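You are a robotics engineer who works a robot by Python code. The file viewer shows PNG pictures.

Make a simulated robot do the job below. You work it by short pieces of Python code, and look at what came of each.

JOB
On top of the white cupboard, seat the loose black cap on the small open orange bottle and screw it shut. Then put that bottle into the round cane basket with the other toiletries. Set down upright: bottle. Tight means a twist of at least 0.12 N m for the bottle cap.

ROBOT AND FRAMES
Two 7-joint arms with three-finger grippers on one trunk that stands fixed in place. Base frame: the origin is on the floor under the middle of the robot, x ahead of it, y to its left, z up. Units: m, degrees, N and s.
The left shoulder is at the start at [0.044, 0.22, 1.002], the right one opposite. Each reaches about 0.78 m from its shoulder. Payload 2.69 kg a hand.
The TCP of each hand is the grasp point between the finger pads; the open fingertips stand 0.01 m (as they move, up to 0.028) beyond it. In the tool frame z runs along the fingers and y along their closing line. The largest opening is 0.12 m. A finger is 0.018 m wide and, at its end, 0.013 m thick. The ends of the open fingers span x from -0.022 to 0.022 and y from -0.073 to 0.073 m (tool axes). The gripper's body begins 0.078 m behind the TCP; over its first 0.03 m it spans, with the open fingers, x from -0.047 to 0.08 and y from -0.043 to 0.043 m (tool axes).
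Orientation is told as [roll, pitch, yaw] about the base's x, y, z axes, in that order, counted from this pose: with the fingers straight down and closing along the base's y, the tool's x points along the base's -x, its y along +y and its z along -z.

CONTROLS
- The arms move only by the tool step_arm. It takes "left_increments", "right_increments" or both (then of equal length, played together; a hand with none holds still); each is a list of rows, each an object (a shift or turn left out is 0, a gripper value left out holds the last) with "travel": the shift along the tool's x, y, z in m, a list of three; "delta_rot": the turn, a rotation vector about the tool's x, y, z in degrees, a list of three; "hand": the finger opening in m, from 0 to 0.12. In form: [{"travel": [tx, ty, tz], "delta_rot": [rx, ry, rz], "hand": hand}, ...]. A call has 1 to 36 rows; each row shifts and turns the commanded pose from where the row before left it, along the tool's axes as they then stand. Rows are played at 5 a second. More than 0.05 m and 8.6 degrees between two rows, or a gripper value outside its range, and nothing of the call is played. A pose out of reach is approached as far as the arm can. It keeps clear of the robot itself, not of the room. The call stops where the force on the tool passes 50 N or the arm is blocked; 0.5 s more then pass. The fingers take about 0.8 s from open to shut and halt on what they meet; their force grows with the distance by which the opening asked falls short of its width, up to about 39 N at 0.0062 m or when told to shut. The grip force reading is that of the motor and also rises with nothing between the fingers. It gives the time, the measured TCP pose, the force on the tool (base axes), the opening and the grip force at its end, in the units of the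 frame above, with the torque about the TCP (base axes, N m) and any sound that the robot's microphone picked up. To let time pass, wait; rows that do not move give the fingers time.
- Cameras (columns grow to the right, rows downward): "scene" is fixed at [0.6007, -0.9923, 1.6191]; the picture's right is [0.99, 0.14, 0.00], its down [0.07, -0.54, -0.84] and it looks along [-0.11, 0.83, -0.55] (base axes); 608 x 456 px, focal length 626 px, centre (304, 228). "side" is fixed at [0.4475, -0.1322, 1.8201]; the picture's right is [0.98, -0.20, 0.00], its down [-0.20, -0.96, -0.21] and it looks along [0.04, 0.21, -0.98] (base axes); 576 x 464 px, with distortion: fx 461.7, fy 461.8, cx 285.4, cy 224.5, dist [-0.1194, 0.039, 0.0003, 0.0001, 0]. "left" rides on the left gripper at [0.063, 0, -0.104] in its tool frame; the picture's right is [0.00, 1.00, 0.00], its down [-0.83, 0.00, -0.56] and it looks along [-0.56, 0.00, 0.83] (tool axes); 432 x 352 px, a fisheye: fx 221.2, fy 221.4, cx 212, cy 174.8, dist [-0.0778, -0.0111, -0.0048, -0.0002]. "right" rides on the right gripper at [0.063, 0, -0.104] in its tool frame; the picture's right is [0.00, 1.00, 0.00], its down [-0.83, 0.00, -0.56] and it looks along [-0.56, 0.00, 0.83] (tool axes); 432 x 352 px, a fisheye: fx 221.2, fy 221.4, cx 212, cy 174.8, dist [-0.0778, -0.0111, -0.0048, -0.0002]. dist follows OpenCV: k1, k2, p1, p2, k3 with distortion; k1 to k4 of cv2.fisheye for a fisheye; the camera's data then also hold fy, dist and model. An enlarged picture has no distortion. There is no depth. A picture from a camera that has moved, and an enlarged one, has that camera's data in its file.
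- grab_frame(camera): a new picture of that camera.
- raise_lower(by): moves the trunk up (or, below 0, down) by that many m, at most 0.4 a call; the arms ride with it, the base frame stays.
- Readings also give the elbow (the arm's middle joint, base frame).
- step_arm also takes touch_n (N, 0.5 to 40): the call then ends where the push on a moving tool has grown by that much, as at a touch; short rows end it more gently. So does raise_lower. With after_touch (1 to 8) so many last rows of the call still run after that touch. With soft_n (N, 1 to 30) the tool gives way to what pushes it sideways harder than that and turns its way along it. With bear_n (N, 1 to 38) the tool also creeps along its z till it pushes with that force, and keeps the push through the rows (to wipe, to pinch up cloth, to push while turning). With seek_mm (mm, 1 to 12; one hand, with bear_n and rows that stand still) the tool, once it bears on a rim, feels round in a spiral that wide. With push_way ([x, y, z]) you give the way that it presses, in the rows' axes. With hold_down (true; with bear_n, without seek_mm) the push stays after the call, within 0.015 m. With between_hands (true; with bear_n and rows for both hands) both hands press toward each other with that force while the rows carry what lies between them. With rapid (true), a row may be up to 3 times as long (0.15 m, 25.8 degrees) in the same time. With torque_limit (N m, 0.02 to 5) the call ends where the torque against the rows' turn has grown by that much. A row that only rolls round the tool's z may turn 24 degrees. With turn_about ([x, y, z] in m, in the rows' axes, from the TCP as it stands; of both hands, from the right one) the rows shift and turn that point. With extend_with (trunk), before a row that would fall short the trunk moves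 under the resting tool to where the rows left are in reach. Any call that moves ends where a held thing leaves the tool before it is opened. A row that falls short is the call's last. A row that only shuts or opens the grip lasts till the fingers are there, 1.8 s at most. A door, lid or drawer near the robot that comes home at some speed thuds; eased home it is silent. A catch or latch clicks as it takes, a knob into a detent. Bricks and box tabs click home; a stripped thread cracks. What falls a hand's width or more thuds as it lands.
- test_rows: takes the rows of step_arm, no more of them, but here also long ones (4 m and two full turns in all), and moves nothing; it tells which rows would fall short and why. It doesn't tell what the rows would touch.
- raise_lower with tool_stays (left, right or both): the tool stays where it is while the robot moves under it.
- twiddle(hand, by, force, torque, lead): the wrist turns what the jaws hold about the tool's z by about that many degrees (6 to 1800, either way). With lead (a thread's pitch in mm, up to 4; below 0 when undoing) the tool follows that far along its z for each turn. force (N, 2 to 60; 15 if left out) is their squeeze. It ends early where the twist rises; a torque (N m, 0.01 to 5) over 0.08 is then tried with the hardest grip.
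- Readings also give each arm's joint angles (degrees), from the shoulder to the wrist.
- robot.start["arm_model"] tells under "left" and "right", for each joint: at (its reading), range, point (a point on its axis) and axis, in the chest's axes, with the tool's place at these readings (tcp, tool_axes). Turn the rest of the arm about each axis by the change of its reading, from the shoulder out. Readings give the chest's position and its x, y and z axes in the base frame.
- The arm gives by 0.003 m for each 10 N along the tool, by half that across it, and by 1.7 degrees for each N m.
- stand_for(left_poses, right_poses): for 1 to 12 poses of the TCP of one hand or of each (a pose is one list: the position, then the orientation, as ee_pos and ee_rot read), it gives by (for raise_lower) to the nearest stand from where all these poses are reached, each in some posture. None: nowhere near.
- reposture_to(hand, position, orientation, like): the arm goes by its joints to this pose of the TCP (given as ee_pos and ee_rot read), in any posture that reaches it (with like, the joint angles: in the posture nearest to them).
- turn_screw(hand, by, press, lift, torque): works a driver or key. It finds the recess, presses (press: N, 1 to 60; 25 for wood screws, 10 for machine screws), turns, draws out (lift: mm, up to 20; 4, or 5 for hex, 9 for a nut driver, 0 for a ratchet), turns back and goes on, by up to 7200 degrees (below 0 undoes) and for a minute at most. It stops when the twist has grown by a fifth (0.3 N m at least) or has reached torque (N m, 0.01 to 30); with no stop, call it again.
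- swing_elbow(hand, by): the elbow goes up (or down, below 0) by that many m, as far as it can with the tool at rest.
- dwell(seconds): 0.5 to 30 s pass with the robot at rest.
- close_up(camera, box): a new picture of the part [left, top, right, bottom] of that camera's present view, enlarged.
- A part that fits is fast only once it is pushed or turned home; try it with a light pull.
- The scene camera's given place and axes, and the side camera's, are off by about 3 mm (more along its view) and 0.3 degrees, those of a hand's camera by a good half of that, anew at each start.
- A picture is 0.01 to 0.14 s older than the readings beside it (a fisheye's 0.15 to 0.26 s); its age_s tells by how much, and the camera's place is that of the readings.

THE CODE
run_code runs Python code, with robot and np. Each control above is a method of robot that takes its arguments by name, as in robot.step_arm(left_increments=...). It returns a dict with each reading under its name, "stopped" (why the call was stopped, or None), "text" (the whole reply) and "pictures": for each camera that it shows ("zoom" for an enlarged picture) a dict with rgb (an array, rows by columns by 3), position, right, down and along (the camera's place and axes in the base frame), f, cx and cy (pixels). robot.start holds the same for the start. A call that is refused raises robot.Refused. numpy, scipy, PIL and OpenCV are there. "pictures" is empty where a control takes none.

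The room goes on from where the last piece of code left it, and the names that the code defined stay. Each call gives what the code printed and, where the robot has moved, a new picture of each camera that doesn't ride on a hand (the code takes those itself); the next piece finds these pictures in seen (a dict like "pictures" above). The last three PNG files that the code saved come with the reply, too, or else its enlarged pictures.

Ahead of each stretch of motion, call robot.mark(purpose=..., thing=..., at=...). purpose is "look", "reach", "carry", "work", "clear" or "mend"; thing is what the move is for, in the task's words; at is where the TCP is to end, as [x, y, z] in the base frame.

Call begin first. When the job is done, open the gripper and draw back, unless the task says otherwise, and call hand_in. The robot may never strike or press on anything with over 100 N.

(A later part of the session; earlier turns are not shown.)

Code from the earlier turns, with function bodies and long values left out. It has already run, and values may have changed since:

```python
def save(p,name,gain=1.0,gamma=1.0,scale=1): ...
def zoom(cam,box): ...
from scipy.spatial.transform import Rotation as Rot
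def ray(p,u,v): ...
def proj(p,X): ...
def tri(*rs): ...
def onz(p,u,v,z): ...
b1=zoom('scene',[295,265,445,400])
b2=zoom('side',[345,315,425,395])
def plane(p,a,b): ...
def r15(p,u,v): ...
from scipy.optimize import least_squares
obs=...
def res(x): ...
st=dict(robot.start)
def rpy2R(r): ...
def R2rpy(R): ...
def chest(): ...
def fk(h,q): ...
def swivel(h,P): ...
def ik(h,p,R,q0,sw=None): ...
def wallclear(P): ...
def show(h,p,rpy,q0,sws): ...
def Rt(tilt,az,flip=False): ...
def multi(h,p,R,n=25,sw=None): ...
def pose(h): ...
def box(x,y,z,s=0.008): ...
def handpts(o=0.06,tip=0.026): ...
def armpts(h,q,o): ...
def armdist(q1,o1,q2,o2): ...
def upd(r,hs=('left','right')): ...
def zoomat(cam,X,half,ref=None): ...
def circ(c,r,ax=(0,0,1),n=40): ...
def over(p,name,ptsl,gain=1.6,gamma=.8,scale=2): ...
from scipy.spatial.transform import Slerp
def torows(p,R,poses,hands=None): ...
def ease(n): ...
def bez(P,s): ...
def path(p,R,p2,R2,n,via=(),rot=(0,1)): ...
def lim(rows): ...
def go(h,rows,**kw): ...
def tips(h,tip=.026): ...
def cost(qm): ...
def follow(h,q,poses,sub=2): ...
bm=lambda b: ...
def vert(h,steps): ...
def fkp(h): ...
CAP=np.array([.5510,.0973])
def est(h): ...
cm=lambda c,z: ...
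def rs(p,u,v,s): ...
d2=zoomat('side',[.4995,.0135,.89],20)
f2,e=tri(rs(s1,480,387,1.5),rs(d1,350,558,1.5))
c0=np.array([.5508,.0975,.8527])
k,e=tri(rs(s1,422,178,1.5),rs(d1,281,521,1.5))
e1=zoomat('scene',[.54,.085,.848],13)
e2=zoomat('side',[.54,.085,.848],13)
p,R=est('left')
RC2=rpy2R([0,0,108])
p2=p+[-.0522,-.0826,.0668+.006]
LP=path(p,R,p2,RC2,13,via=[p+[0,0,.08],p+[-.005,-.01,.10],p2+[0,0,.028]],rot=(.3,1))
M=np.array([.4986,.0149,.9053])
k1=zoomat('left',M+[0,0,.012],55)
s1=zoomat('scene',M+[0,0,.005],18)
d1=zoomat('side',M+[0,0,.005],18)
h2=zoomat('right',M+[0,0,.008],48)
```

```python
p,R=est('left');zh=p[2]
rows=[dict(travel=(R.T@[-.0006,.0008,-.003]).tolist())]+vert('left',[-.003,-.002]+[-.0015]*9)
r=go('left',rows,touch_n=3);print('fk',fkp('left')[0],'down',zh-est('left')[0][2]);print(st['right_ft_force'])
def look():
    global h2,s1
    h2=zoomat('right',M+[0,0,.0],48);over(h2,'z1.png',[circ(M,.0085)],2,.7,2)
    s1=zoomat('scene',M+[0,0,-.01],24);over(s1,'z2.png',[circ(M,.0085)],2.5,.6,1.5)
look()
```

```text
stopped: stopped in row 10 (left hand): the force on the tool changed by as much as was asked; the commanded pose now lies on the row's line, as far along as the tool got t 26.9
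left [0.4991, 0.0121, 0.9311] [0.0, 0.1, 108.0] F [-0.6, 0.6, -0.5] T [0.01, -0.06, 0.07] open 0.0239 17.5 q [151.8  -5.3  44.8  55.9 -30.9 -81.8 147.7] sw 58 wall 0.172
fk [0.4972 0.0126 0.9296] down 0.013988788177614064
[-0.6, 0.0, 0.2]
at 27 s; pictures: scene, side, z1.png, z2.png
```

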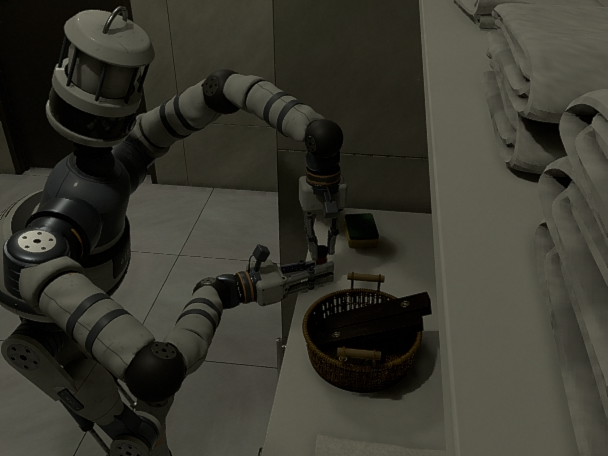

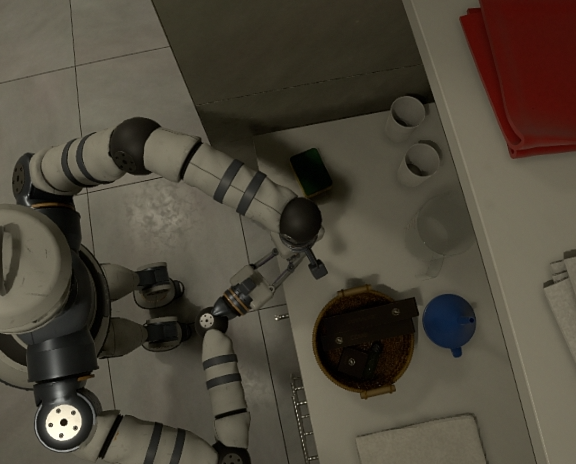

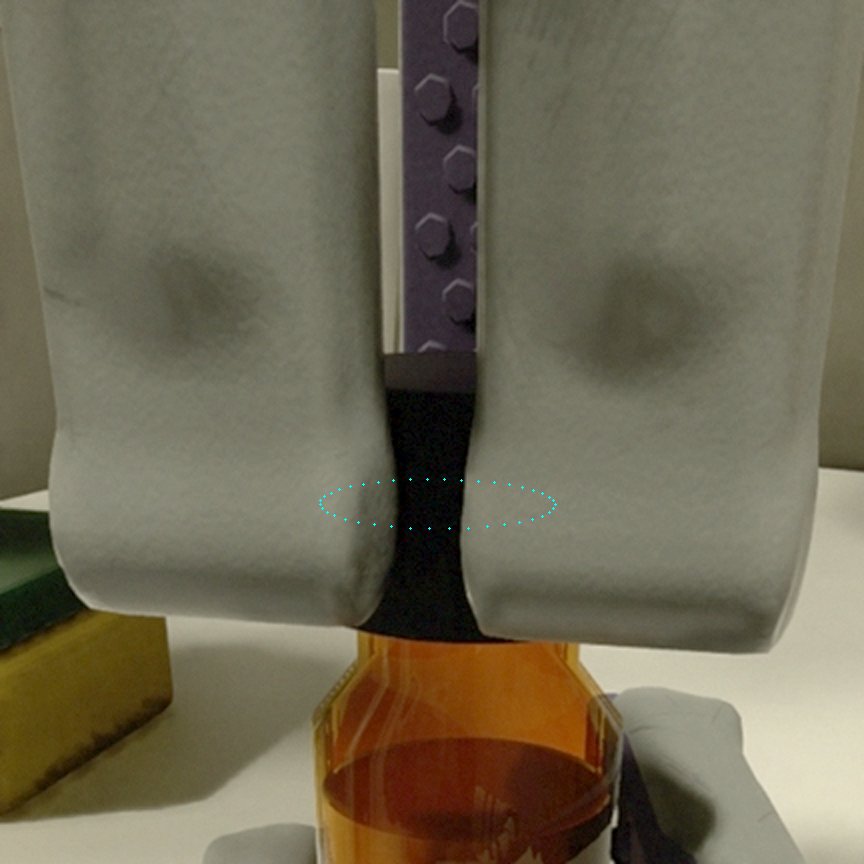

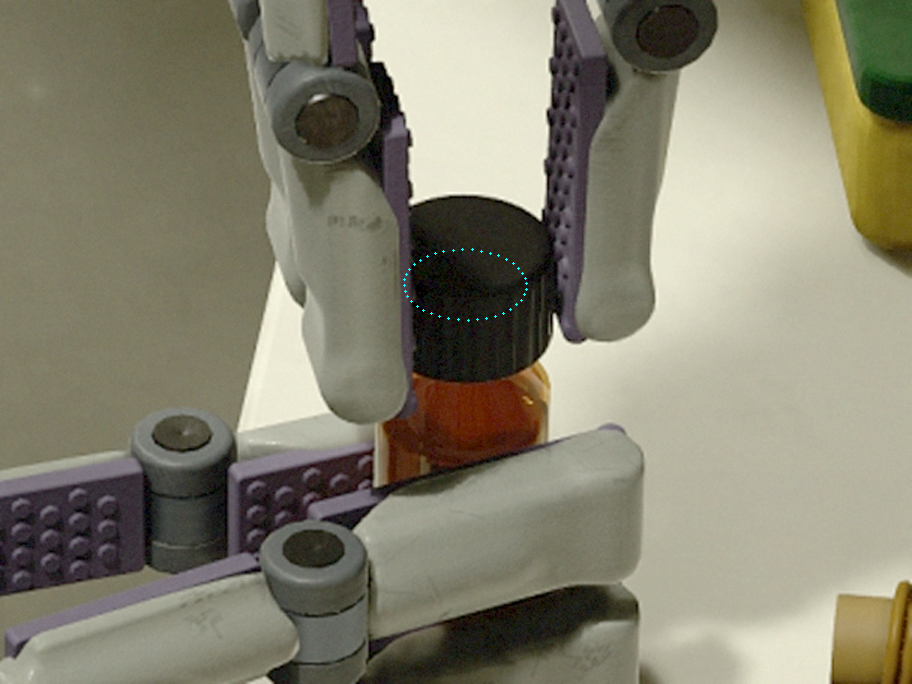

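```python
p,R=est('left');z_seat=p[2]
robot.mark(purpose='work',thing='black cap on the orange bottle',at=(p-[0,0,.003]).tolist())
angs=[5,10]+[13]*14+[10,8]+[7]*13
print(sum(angs),len(angs))
r=go('left',[dict(delta_rot=[0,0,a]) for a in angs],bear_n=4,torque_limit=0.16)
print(r['text']);print('fk',fkp('left')[0],'down',z_seat-est('left')[0][2])
look()
```

```text
306 31
stopped: None t 33.5
left [0.4976, 0.013, 0.9259] [-0.2, 0.1, 162.0] F [-0.4, -0.2, 5.8] T [0.03, -0.02, 0.03] open 0.0239 17.6 q [ 138.7    2.6   74.4   56.8  -61.3  -92.9 -146.6] sw 24 wall 0.13
clock: 33.5
left_ee_pos: [0.4976, 0.013, 0.9259]
left_ee_rot: [-0.2, 0.1, 162.0]
left_ft_force: [-0.4, -0.2, 5.8]
left_torque: [0.03, -0.02, 0.03]
left_opening: 0.0239
left_grasp_force: 17.6
left_joint angles: [138.7, 2.6, 74.4, 56.8, -61.3, -92.9, -146.6]
left_elbow: [0.3084, 0.2077, 1.1216]
right_ee_pos: [0.4892, 0.008, 0.8637]
right_ee_rot: [82.1, 89.8, -67.8]
right_ft_force: [-0.7, -0.4, -0.3]
right_torque: [-0.09, -0.02, -0.02]
right_opening: 0.0226
right_grasp_force: 35.4
right_joint angles: [98.7, 34.8, 75.0, 124.4, -29.0, 64.2, 102.8]
right_elbow: [0.2918, -0.3608, 0.9319]
left joints allow a turn about the tool's z of: [20.0, -350.0]
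trunk travel left (down, up): [-0.369, 0.069]
chest position: [0.0249, 0.0003, 1.008]
chest axes: [[0.92, 0.0, -0.3919], [0.0, 1.0, 0.0001], [0.3919, -0.0001, 0.92]]
fk [0.4973 0.0136 0.9262] down 0.0040327157768637045
at 33 s; pictures: scene, side, z1.png, z2.png
```

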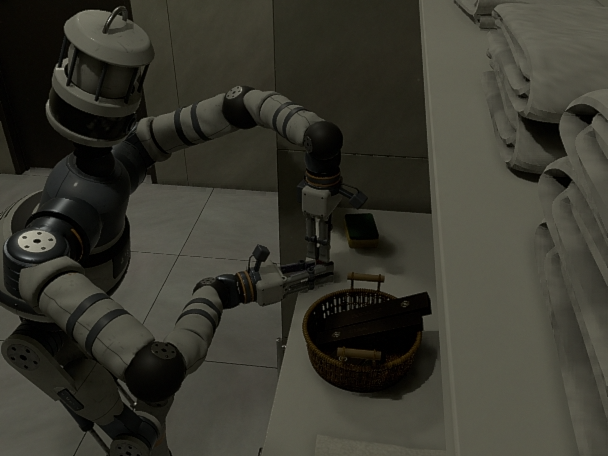

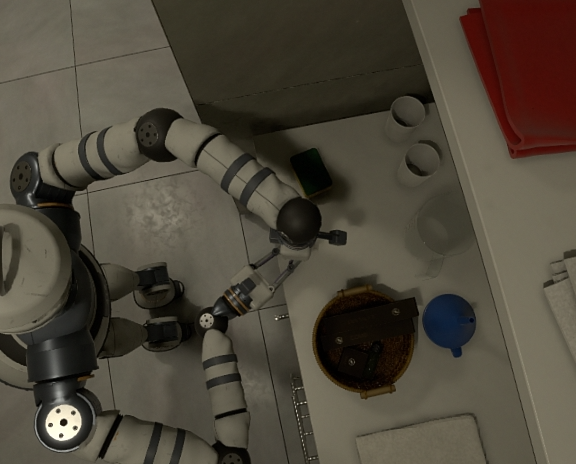

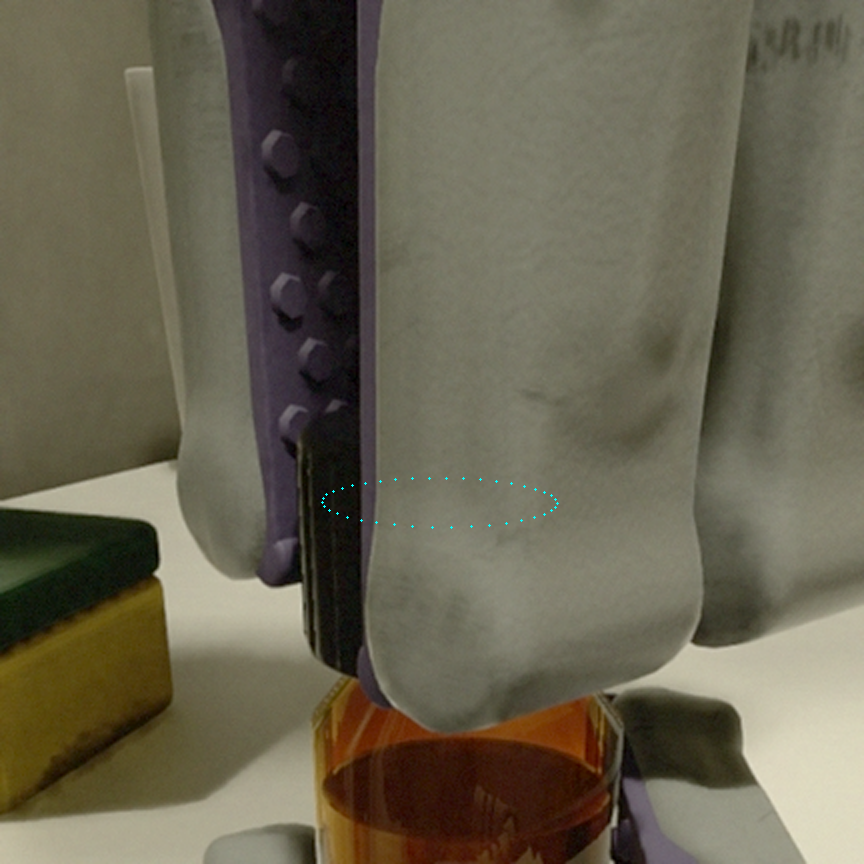

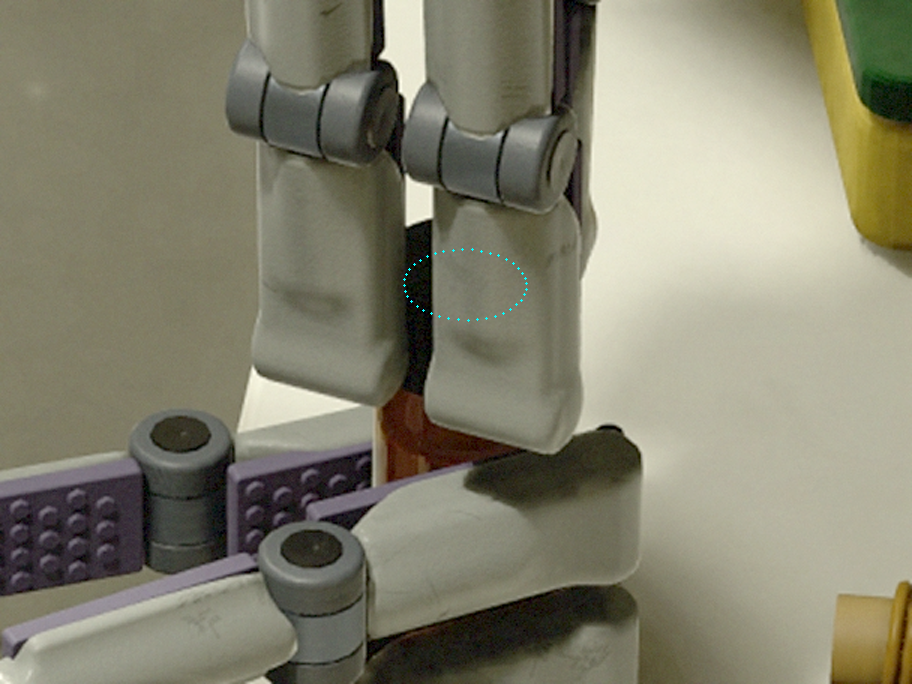

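```python
rows=[dict(hand=.035,travel=[0,0,-.001]),dict(),dict()]+[dict(delta_rot=[0,0,-a]) for a in [10,20]+[23]*7+[20,10]]+[dict(hand=.020),dict()]
r=go('left',rows);print('fk',fkp('left')[0])
assert .022<st['left_opening']<.026
y0=st['left_ee_rot'][2]
r=go('left',[dict(delta_rot=[0,0,a]) for a in [4]+[6.5]*31],bear_n=3,torque_limit=0.16)
print(r['text']);print('fk',fkp('left')[0],'down',z_seat-est('left')[0][2],'turned',(y0-st['left_ee_rot'][2])%360)
look()
```

```text
stopped: None t 37.5
left [0.4977, 0.0127, 0.9257] [0.1, 0.0, 23.0] F [-0.5, -0.4, -1.1] T [-0.01, 0.04, -0.02] open 0.0239 15.1 q [152.2  -6.   42.6  56.4 -28.9 -80.6  61.9] sw 60 wall 0.175
fk [0.4975 0.0133 0.9262]
stopped: stopped in row 8 (left hand): the torque grew by the amount asked; the commanded pose is now the measured one t 39.8
left [0.4982, 0.012, 0.9252] [0.1, 0.1, -20.5] F [-0.1, 0.9, -0.2] T [0.05, 0.0, -0.12] open 0.0239 14.9 q [150.   -3.7  48.7  56.9 -35.6 -82.1  21.6] sw 53 wall 0.164
clock: 39.8
left_ee_pos: [0.4982, 0.012, 0.9252]
left_ee_rot: [0.1, 0.1, -20.5]
left_ft_force: [-0.1, 0.9, -0.2]
left_torque: [0.05, 0.0, -0.12]
left_opening: 0.0239
left_grasp_force: 14.9
left_joint angles: [150.0, -3.7, 48.7, 56.9, -35.6, -82.1, 21.6]
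left_elbow: [0.2849, 0.1825, 1.1584]
right_ee_pos: [0.4894, 0.008, 0.8638]
right_ee_rot: [98.9, 89.9, -51.1]
right_ft_force: [1.0, 0.3, -1.0]
right_torque: [0.0, -0.02, 0.1]
right_opening: 0.0226
right_grasp_force: 36.1
right_joint angles: [98.5, 34.7, 75.0, 124.3, -29.2, 64.2, 103.0]
right_elbow: [0.2895, -0.3645, 0.9296]
left joints allow a turn about the tool's z of: [200.0, -170.0]
trunk travel left (down, up): [-0.369, 0.068]
chest position: [0.0249, 0.0004, 1.0086]
chest axes: [[0.9205, 0.0, -0.3907], [0.0, 1.0, 0.0], [0.3907, 0.0, 0.9205]]
stopped in row 8 (left hand): the torque grew by the amount asked; the commanded pose is now the measured one
fk [0.4969 0.013  0.9252] down 0.004917374989542589 turned 43.5
at 40 s; pictures: scene, side, z1.png, z2.png
```

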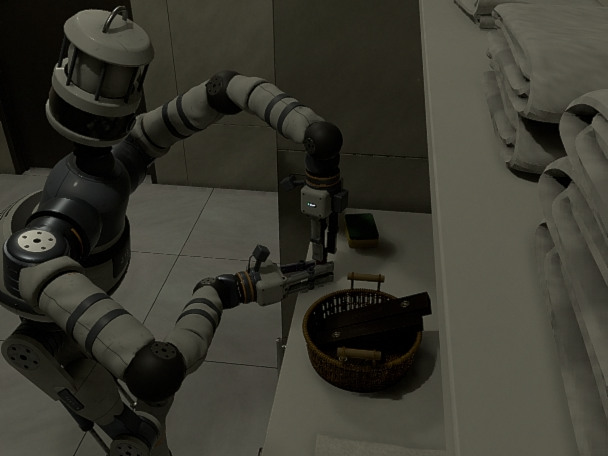

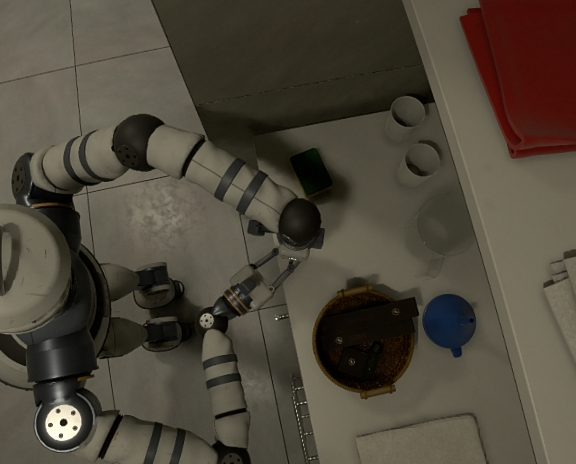

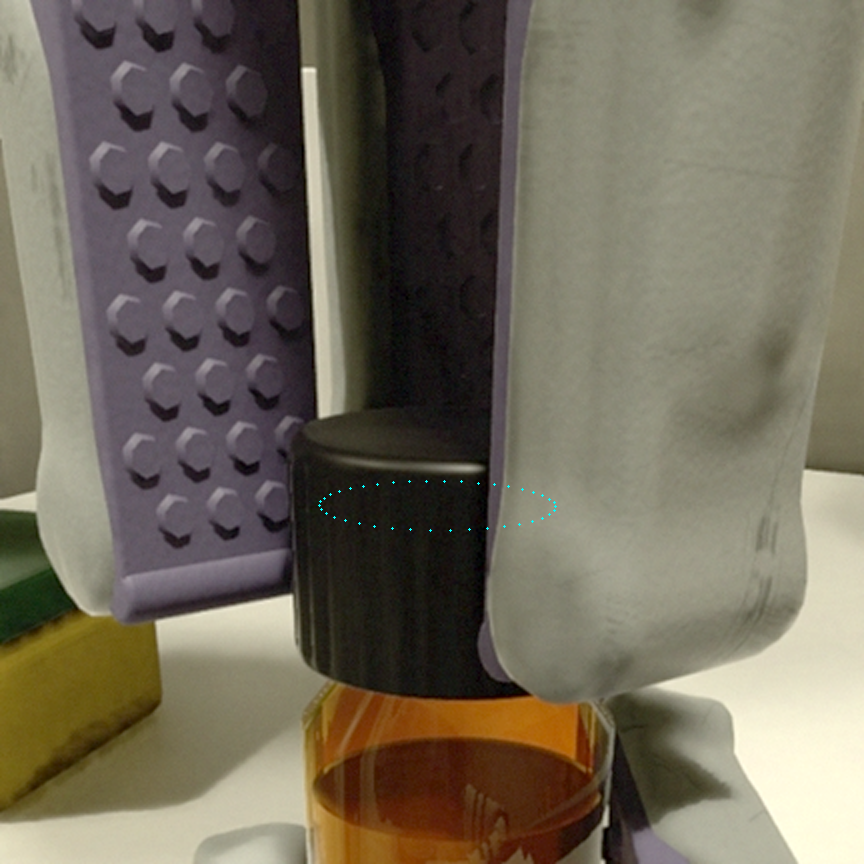

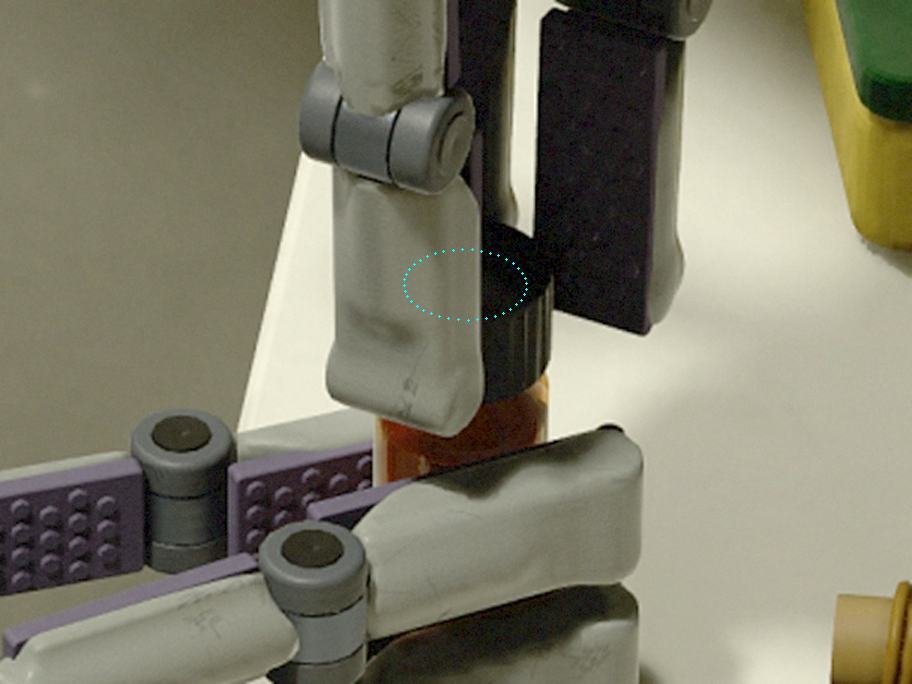

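```python
h2a=zoomat('right',M+[0,0,-.008],30)
r=upd(robot.step_arm(left_increments=[dict(delta_rot=[0,0,1.0])]*3+[dict()]*4))
print([l for l in r['text'].split('\n') if 'mean' in l or 'sound' in l or 'torque' in l])
h2b=zoomat('right',M+[0,0,-.008],30)
save({'rgb':np.hstack([h2a['rgb'],h2b['rgb']])},'z1.png',3,.55,1.6)
```

```text
stopped: None t 41.2
left [0.498, 0.0125, 0.9265] [-0.1, 0.2, -23.1] F [-0.6, -1.3, -0.2] T [0.0, 0.01, 0.2] open 0.0239 15.4 q [149.6  -3.7  49.1  56.3 -35.8 -82.6  18.9] sw 53 wall 0.163
right [0.4899, 0.008, 0.8638] [72.8, 89.7, -77.8] F [0.4, 1.1, 1.2] T [0.02, 0.06, -0.21] open 0.0226 35.8 q [ 98.5  34.4  75.1 124.2 -28.8  65.  102.6] sw 2 wall 0.433
['left_mean force: [-1.22, -0.39, -0.37]', 'left_torque: [0.0, 0.01, 0.2]', 'right_mean force: [1.06, 0.46, 0.18]', 'right_torque: [0.02, 0.06, -0.21]']
at 41 s; pictures: scene, side, z1.png
```

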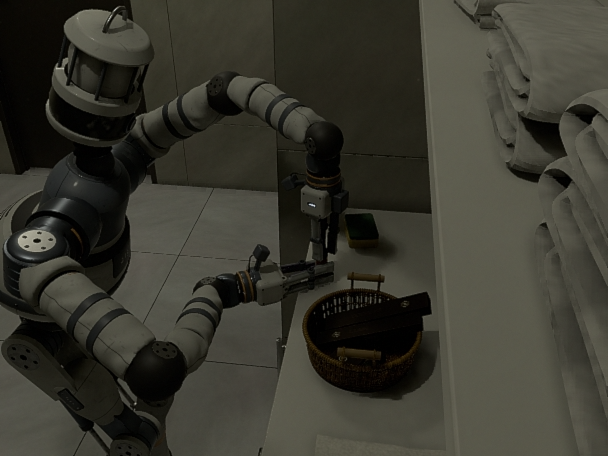

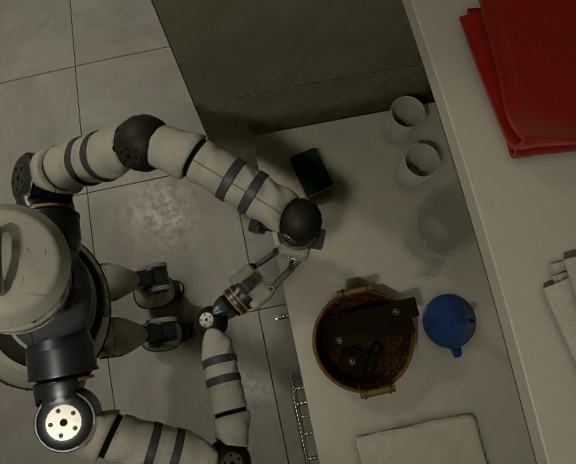

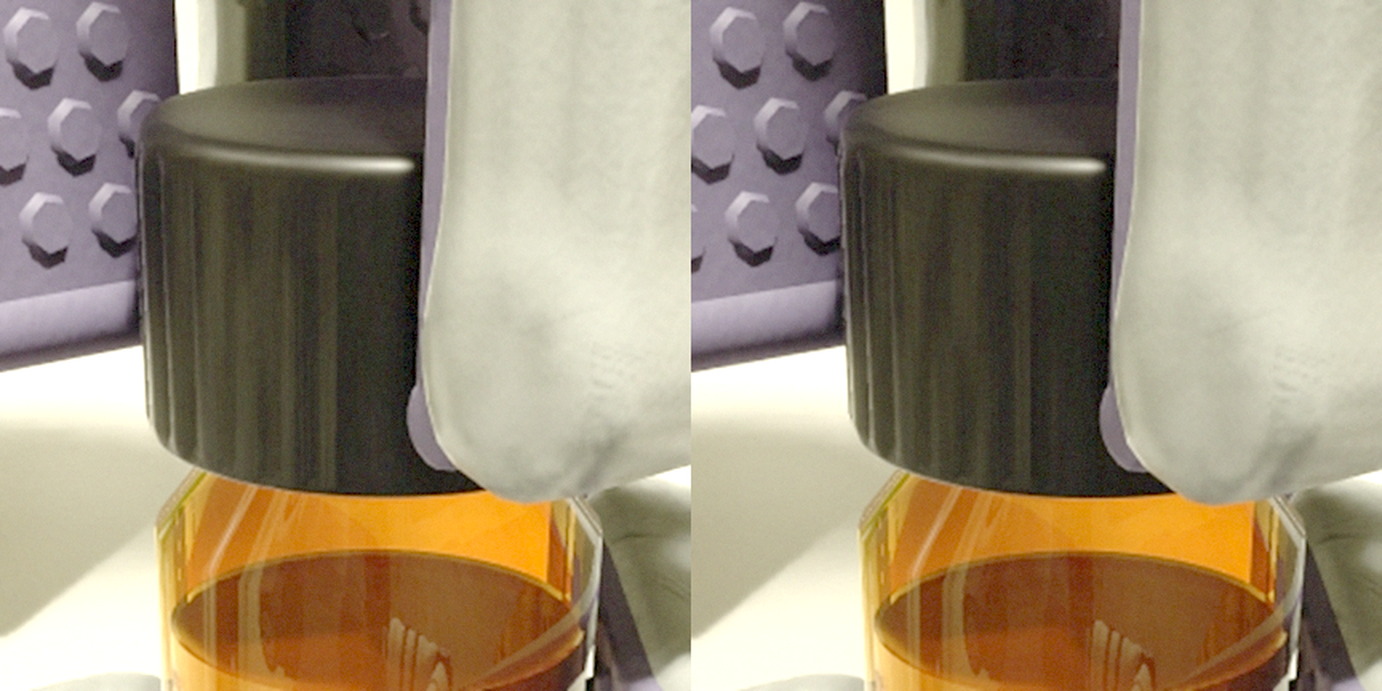

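```python
print('comb far',tri(r15(b2,668,154),r15(b1,713,295)),'logo',tri(r15(b2,42,212),r15(b1,284,352)),'soap',tri(r15(b2,147,396),r15(b1,318,472)))
obs2=[obs[0],obs[1],(b2,[(657,190),(652,290),(622,400),(570,490),(510,557),(180,640),(80,610),(10,560)],1.5)]
f=least_squares(lambda x:[np.linalg.norm(onz(p,u/s,v/s,x[2])[:2]-x[:2])-x[3] for p,pts,s in obs2 for u,v in pts],[.59,-.19,.91,.1]);print('rim',f.x,f.fun.round(4))
BC=f.x[:2];ZR=f.x[2];RR=f.x[3]
T=np.array([.647,-.229])
e1=zoomat('side',[*T,.85],24);over(e1,'z1.png',[circ([*T,.843],.0124),circ([*BC,ZR],RR,n=200),circ([*BC,.843],.082,n=200)],3,.6,2)
e2=zoomat('scene',[*T,.88],36);over(e2,'z2.png',[circ([*T,.843],.0124),circ([*BC,ZR],RR,n=200),circ([*T,.912],.0124)],4,.5,1.5)
```

```text
comb far (array([ 0.6852, -0.1976,  0.9264]), [0.0006, 0.0006]) logo (array([ 0.5469, -0.1842,  0.8722]), [0.0003, 0.0003]) soap (array([ 0.5628, -0.2317,  0.8644]), [0.0003, 0.0003])
rim [ 0.59   -0.1919  0.9033  0.0966] [ 0.0001 -0.0004 -0.0004 -0.0003 -0.0005  0.0016 -0.0002  0.0003  0.0013
 -0.0004 -0.001   0.0005 -0.0003 -0.0011  0.0004  0.0017 -0.0016 -0.0002
  0.0005  0.0005  0.001   0.0004  0.0005 -0.0005 -0.0007 -0.0008 -0.0001
 -0.0001  0.0006 -0.0008]
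at 41 s; pictures: z1.png, z2.png
```

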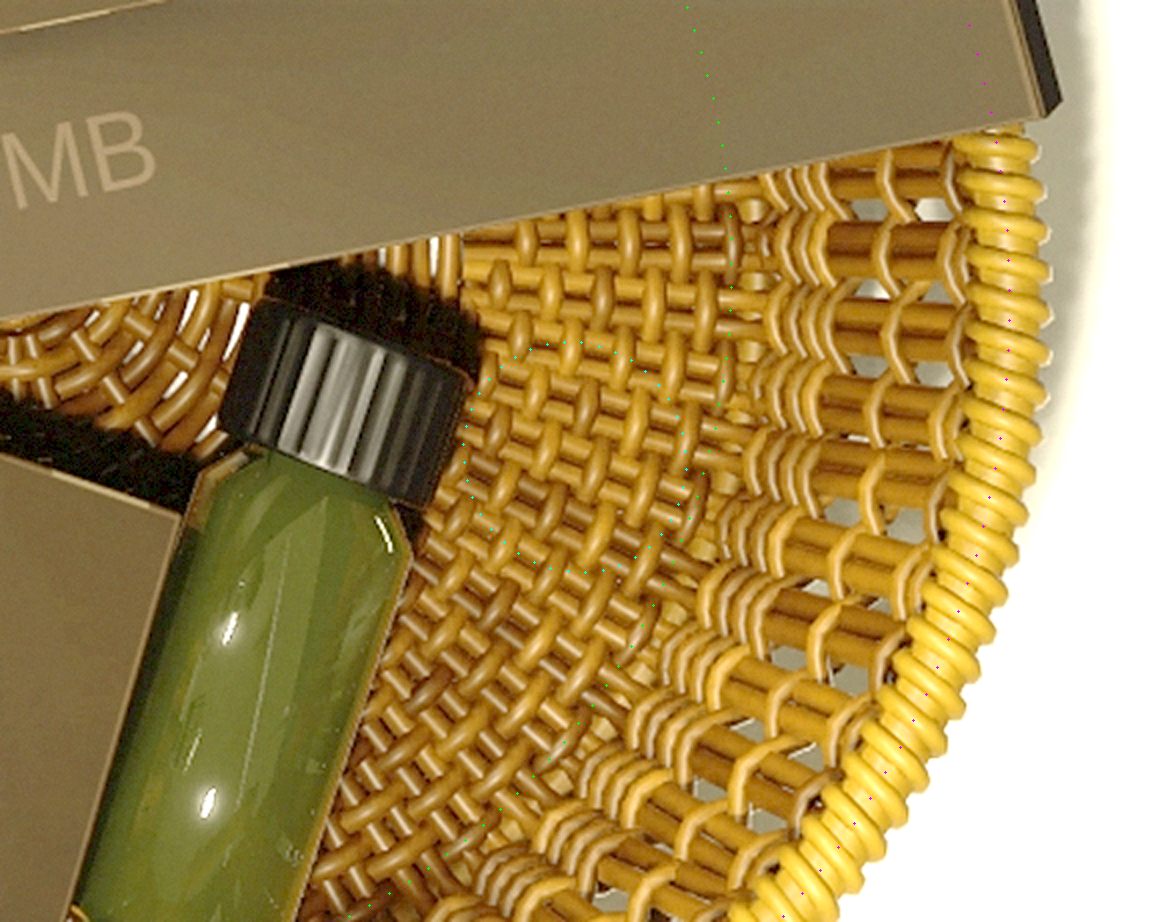

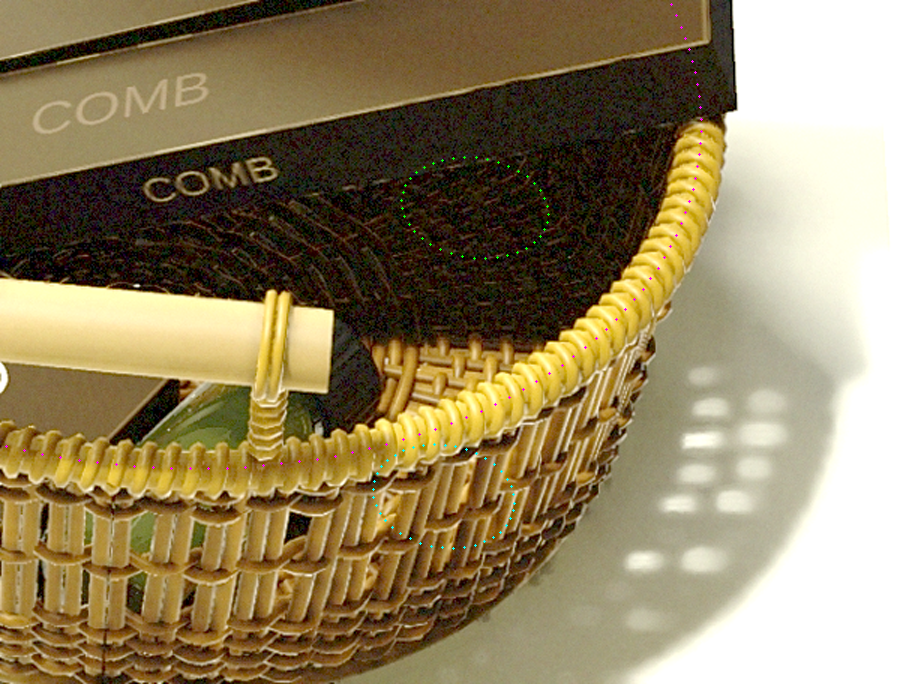

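```python
gA=onz(e1,473/2,378/2,.855);gB=onz(e1,413/2,553/2,.855);gC=onz(e1,303/2,915/2,.855);print(gA,gB,gC)
for uv in[(770,270),(745,430),(722,520),(698,590),(665,660)]:print('wall foot r',np.linalg.norm(onz(e1,uv[0]/2,uv[1]/2,.844)[:2]-BC).round(4),end=' ')
def seg(P,a,b):
    a,b=np.array(a),np.array(b);t=np.clip((P-a)@(b-a)/((b-a)@(b-a)),0,1);return np.linalg.norm(P-a-t[:,None]*(b-a),axis=1)
ca=np.arctan2(.9264-.8584,.6852-.513);U=np.array([[np.cos(ca),0,np.sin(ca)],[0,1,0],[-np.sin(ca),0,np.cos(ca)]])
def bdist(P):
    r=np.linalg.norm(P[:,:2]-BC,axis=1)
    rim=np.hypot(r-RR,np.maximum(P[:,2]-ZR,0))-.0045
    L=(P-[.6852,-.1985,.9264])@U.T
    bx=lambda lo,hi:np.linalg.norm(np.maximum(np.maximum(lo-L,L-hi),0),axis=1)
    comb=np.minimum(bx(np.array([-.186,0,-.016]),np.array([0,.03,0])),bx(np.array([-.17,.03,-.016]),np.array([.015,.066,.011])))
    hd=np.minimum.reduce([seg(P,[.558,-.287,.933],[.623,-.288,.933])-.007,seg(P,[.558,-.096,.933],[.623,-.096,.933])-.007,seg(P,[.613,-.287,.90],[.613,-.287,.933])-.003])
    return rim.min(),comb.min(),hd.min()
print()
for y in(-.218,-.222,-.226,-.23,-.234):
    xs=np.arange(.635,.66,.0005);P=np.c_[xs,xs*0+y,xs*0+.855]
    c=np.minimum(np.minimum(seg(P,gA,gB),seg(P,gB,gC))-.0124,.0835-np.linalg.norm(P[:,:2]-BC,axis=1)-.0124);x=xs[c.argmax()]
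    w=.0155;HP=np.vstack([box((-.022,.022),(w,w+.013),(-.025,.028),.002),box((-.009,.009),(-w-.013,-w),(-.025,.028),.002),box((-.023,.023),(w,w+.018),(-.03,-.015),.003),box((-.01,.01),(-w-.018,-w),(-.03,-.015),.003),handpts(.031,.028)])
    out=[]
    for th in(22,27,32,38,45):
        for az in range(-70,21,10):
            R=Rt(th,az,True);p=np.array([x,y,.911-.009])-R[:,2]*.028
            wr=p-R[:,2]*.22+[0,0,.075]
            out.append((round(min(bdist(p+HP@R.T)),4),th,az,np.round(bdist(p+HP@R.T),4).tolist(),round(np.linalg.norm(wr-[.0445,-.22,1.0016]),3)))
    out=[o for o in out if o[4]<.555];out.sort(reverse=True);print(y,round(x,4),'bottle clr',c.max().round(4));[print('   ',*o) for o in out[:4]]
```

```text
[ 0.6357 -0.2174  0.855 ] [ 0.6246 -0.2341  0.855 ] [ 0.6035 -0.2685  0.855 ]
wall foot r 0.0861 wall foot r 0.0851 wall foot r 0.0852 wall foot r 0.0855 wall foot r 0.0857 
-0.218 0.652 bottle clr 0.0038
    0.0 45 20 [0.0014, 0.0, 0.0077] 0.471
    0.0 45 10 [0.0035, 0.0, 0.017] 0.461
    0.0 45 0 [0.0059, 0.0, 0.0275] 0.458
    0.0 45 -10 [0.0084, 0.0, 0.0346] 0.461
-0.222 0.6505 bottle clr 0.0031
    0.0 45 20 [0.0005, 0.0, 0.0041] 0.47
    0.0 45 10 [0.0025, 0.0, 0.0131] 0.46
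    0.0 45 0 [0.0047, 0.0, 0.0235] 0.456
    0.0 45 -10 [0.0072, 0.0, 0.0306] 0.46
-0.226 0.6485 bottle clr 0.003
    0.0 45 10 [0.0015, 0.0, 0.0093] 0.458
    0.0 45 0 [0.0038, 0.0, 0.0194] 0.454
    0.0 45 -10 [0.0062, 0.0, 0.0266] 0.458
    0.0 45 -20 [0.0087, 0.0, 0.0315] 0.467
-0.23 0.646 bottle clr 0.0032
    0.0028 45 0 [0.0028, 0.003, 0.0154] 0.452
    0.002 38 0 [0.002, 0.003, 0.0156] 0.48
    0.0013 27 -10 [0.0016, 0.0013, 0.0223] 0.529
    0.0011 32 0 [0.0011, 0.003, 0.0157] 0.506
-0.234 0.6435 bottle clr 0.003
    0.004 45 -10 [0.004, 0.0046, 0.0186] 0.452
    0.0036 32 -20 [0.0036, 0.0037, 0.0222] 0.511
    0.0036 27 -40 [0.0056, 0.0036, 0.0206] 0.552
    0.0035 27 -30 [0.0039, 0.0035, 0.0215] 0.54
at 41 s; pictures: none, as the robot has not moved
```

```python
for y in(-.234,-.237,-.24):
    xs=np.arange(.63,.66,.0002);P=np.c_[xs,xs*0+y,xs*0+.855]
    c=np.minimum(np.minimum(seg(P,gA,gB),seg(P,gB,gC))-.0124,.084-np.linalg.norm(P[:,:2]-BC,axis=1)-.0124);x=xs[c.argmax()]
    out=[]
    for th in(30,35,40):
        for az in range(-50,1,5):
            R=Rt(th,az,True);p=np.array([x,y,.911-.006])-R[:,2]*.023
            wr=p-R[:,2]*.22+[0,0,.075]
            out.append((round(min(bdist(p+HP@R.T)),4),th,az,np.round(bdist(p+HP@R.T),4).tolist(),round(np.linalg.norm(wr-[.0445,-.22,1.0016]),3)))
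    out.sort(reverse=True);print(y,round(x,4),'bottle clr',c.max().round(4));[print('   ',*o) for o in out[:5]]
TH=36
pl,Rl=est('left');pr,Rr=est('right')
LH=np.array([.42,.17,1.03]);RLH=rpy2R([0,0,-10])
LP=path(pl,Rl,LH,RLH,11,via=[pl+[0,0,.06],pl+[-.005,.03,.09]],rot=(.25,1))
BR=np.array([.4990,.0138]);RT=Rt(TH,12,True);GT=np.array([*BR,.9075-.006])-RT[:,2]*.023
PT=GT-RT[:,2]*.012
# the fingers keep straddling the bottle while the hand pitches up around it
n=13;sl=Slerp([0,1],Rot.from_matrix([Rr,RT]));c0=pr+Rr[:,2]*.016;c1_=PT+RT[:,2]*.016
RP3=[]
for e in ease(n):
    R=Rt(90+(TH-90)*e**1.15,30+(12-30)*e,True);RP3.append((c0+(c1_-c0)*e-R[:,2]*.016,R))
D=6;RPall=[(pr,Rr)]*D+RP3;LPall=LP+[LP[-1]]*(len(RPall)-len(LP))
FL=follow('left',np.array(st['left_joint angles']),LPall,1);FR=follow('right',np.array(st['right_joint angles']),RPall,2)
print(np.round([armdist(a[0],.05,b[0],.05) for a,b in zip(FL,FR)],3),FL[-1][0].round(0),wallclear(fk('left',FL[-1][0])[2]))
for (q,e),(p,R) in list(zip(FR,RPall))[D:]:
    H=p+handpts(.05,.028)@R.T;print(q.round(0),round(e,1),p,H[H[:,0]>.45][:,2].min().round(4),np.round(bdist(H),3))
rowsL=torows(pl,Rl,LPall);rowsR=torows(pr,Rr,RPall,[None,None,.048]+[None]*(len(RPall)-3))
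print(lim(rowsL),lim(rowsR),robot.test_rows(left_increments=rowsL,right_increments=rowsR)['text'])
```

```text
-0.234 0.6436 bottle clr 0.0034
    0.0044 30 -50 [0.0044, 0.0046, 0.0204] 0.56
    0.0042 30 -45 [0.0053, 0.0042, 0.0203] 0.552
    0.004 30 -40 [0.0043, 0.004, 0.0204] 0.544
    0.0035 35 -50 [0.0047, 0.0035, 0.0209] 0.547
    0.0034 30 -35 [0.0034, 0.0038, 0.0209] 0.537
-0.237 0.6414 bottle clr 0.0032
    0.0063 35 -45 [0.0063, 0.0063, 0.0173] 0.535
    0.0055 35 -50 [0.0055, 0.0065, 0.0176] 0.545
    0.0054 40 -35 [0.0054, 0.0054, 0.0178] 0.502
    0.0053 40 -40 [0.0067, 0.0053, 0.0177] 0.512
    0.0053 40 -45 [0.0077, 0.0053, 0.0177] 0.522
-0.24 0.639 bottle clr 0.0029
    0.0069 40 -45 [0.0069, 0.0082, 0.0144] 0.519
    0.0068 40 -50 [0.0068, 0.0083, 0.0149] 0.53
    0.0064 35 -50 [0.0064, 0.0096, 0.0145] 0.542
    0.0057 40 -40 [0.0057, 0.0083, 0.0142] 0.509
    0.0054 35 -45 [0.0054, 0.0094, 0.014] 0.533
[0.024 0.041 0.061 0.073 0.081 0.094 0.108 0.12  0.129 0.133 0.13  0.119
 0.109 0.101 0.095 0.091 0.089 0.088 0.088] [170.  27.  53.  84. -42. -93.  31.] 0.0867003542383456
[ 99.  35.  75. 125. -26.  65. 102.] 0.0 [0.4892 0.0081 0.8662] 0.8436 [0.085 0.101 0.09 ]
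[101.  34.  76. 126. -21.  67. 100.] 0.0 [0.4882 0.0081 0.8699] 0.8462 [0.085 0.102 0.089]
[104.  33.  77. 128. -13.  69.  97.] 0.0 [0.487  0.0081 0.8748] 0.8495 [0.086 0.104 0.088]
[107.  32.  79. 129.  -4.  72.  95.] 0.0 [0.4856 0.0082 0.8805] 0.8534 [0.086 0.105 0.086]
[110.  31.  81. 130.   6.  75.  93.] 0.0 [0.4842 0.0083 0.8868] 0.8579 [0.087 0.107 0.085]
[113.  29.  84. 129.  17.  77.  90.] 0.0 [0.4829 0.0085 0.8935] 0.8628 [0.087 0.108 0.084]
[117.  27.  87. 127.  29.  79.  88.] 0.0 [0.4818 0.0087 0.9004] 0.868 [0.086 0.109 0.083]
[119.  25.  90. 124.  39.  81.  86.] 0.0 [0.4808 0.0089 0.9071] 0.8734 [0.086 0.11  0.082]
[121.  24.  92. 120.  48.  83.  83.] 0.0 [0.4801 0.0091 0.9134] 0.8787 [0.086 0.11  0.081]
[123.  22.  94. 116.  56.  85.  81.] 0.0 [0.4795 0.0093 0.919 ] 0.8837 [0.086 0.111 0.08 ]
[124.  20.  96. 112.  62.  86.  78.] 0.0 [0.4792 0.0094 0.9237] 0.8882 [0.086 0.111 0.079]
[125.  19.  97. 108.  67.  88.  76.] 0.0 [0.479  0.0095 0.9274] 0.8918 [0.086 0.112 0.079]
[125.  18.  98. 105.  69.  89.  75.] 0.0 [0.4789 0.0095 0.9298] 0.8942 [0.086 0.113 0.078]
(np.float64(0.0275), np.float64(2.1)) (np.float64(0.0069), np.float64(6.03)) every row is in reach
at 41 s; pictures: scene, side
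```

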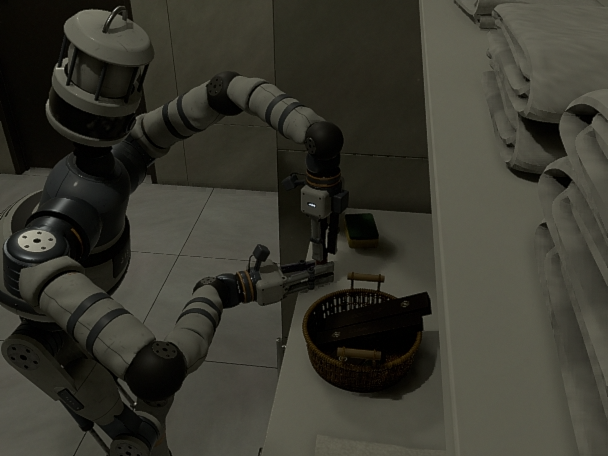

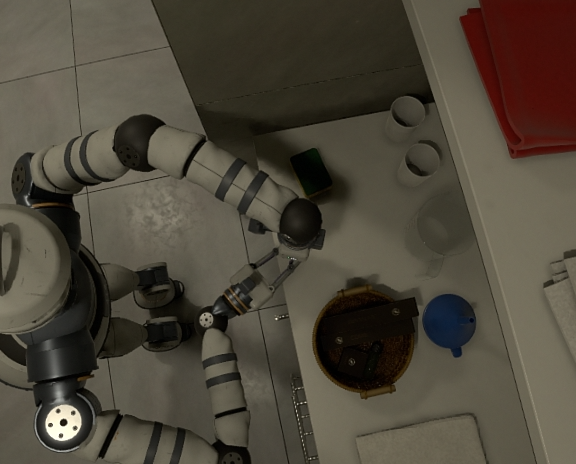

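```python
TH=38
LH=np.array([.465,.155,1.01]);RLH=Rl
LP=path(pl,Rl,LH,RLH,10,via=[pl+[0,0,.06],pl+[-.005,.03,.08]])
RT=Rt(TH,12,True);GT=np.array([*BR,.9075-.006])-RT[:,2]*.023
n=12;c0=pr+Rr[:,2]*.016;c1_=GT+RT[:,2]*.016
RP3=[]
for e in ease(n):
    R=Rt(90+(TH-90)*e**1.15,30+(12-30)*e,True);RP3.append((c0+(c1_-c0)*e-R[:,2]*.016,R))
D=6;RPall=[(pr,Rr)]*D+RP3;LPall=LP+[LP[-1]]*(len(RPall)-len(LP))
FL=follow('left',np.array(st['left_joint angles']),LPall,1);FR=follow('right',np.array(st['right_joint angles']),RPall,2)
d=[armdist(a[0],.042,b[0],.05) for a,b in zip(FL,FR)]
wc=[wallclear(fk('left',ik('left',LH,RLH,FL[-1][0],s)[0])[2]) for s in(25,40,55)]
print(np.round(d,3),FL[-1][0].round(0),np.round(wc,3))
assert min(d[3:])>.05 and min(wc)>.065
rowsL=torows(pl,Rl,LPall);rowsR=torows(pr,Rr,RPall,[None,None,.046]+[None]*(len(RPall)-3))
robot.mark(purpose='clear',thing='black cap',at=LH.tolist())
go('left',[dict(hand=.042)])
robot.mark(purpose='reach',thing='capped orange bottle',at=GT.tolist())
r=upd(robot.step_arm(left_increments=rowsL,right_increments=rowsR));print(fkp('right')[0],GT)
p,R=pose('right');cc=p+R[:,2]*.023
h2=zoomat('right',cc,55);over(h2,'z1.png',cm(cc[:2],cc[2]+.006-.0145)+[tips('right',.0275)],2,.7,2)
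s1=zoomat('scene',M+[0,0,-.015],32);over(s1,'z2.png',cm(M[:2],.9075-.0145)+[tips('right',.0275)],2.5,.6,1.5)
d1=zoomat('side',M,24);over(d1,'z3.png',cm(M[:2],.9075-.0145)+[tips('right',.0275)],2.5,.6,1.5)
```

```text
[0.024 0.04  0.06  0.079 0.09  0.105 0.11  0.116 0.121 0.123 0.118 0.108
 0.098 0.089 0.083 0.078 0.075 0.073] [165.  18.  47.  72. -38. -90.  11.] [0.068 0.086 0.106]
stopped: None t 42.2
left [0.4981, 0.0125, 0.9265] [-0.1, 0.2, -23.5] F [0.0, 0.5, 0.2] T [0.04, -0.01, -0.02] open 0.0418 0.0 q [149.6  -3.7  49.1  56.3 -35.9 -82.6  18.5] sw 53 wall 0.163
stopped: None t 46.2
left [0.4658, 0.1534, 1.01] [-0.1, 0.2, -23.5] F [-0.2, -0.6, 0.5] T [0.0, 0.0, -0.02] open 0.0418 0.1 q [164.7  18.1  46.7  72.8 -38.2 -89.3  11.1] sw 46 wall 0.093
right [0.4845, 0.0113, 0.9197] [0.0, 38.0, -167.4] F [1.2, -0.4, 0.5] T [0.03, -0.01, 0.01] open 0.0455 0.0 q [124.7  18.3  95.4 106.7  66.4  86.3  76.5] sw 3 wall 0.347
[0.4849 0.0123 0.9194] [0.4851 0.0109 0.9196]
at 46 s; pictures: scene, side, z1.png, z2.png, z3.png
```

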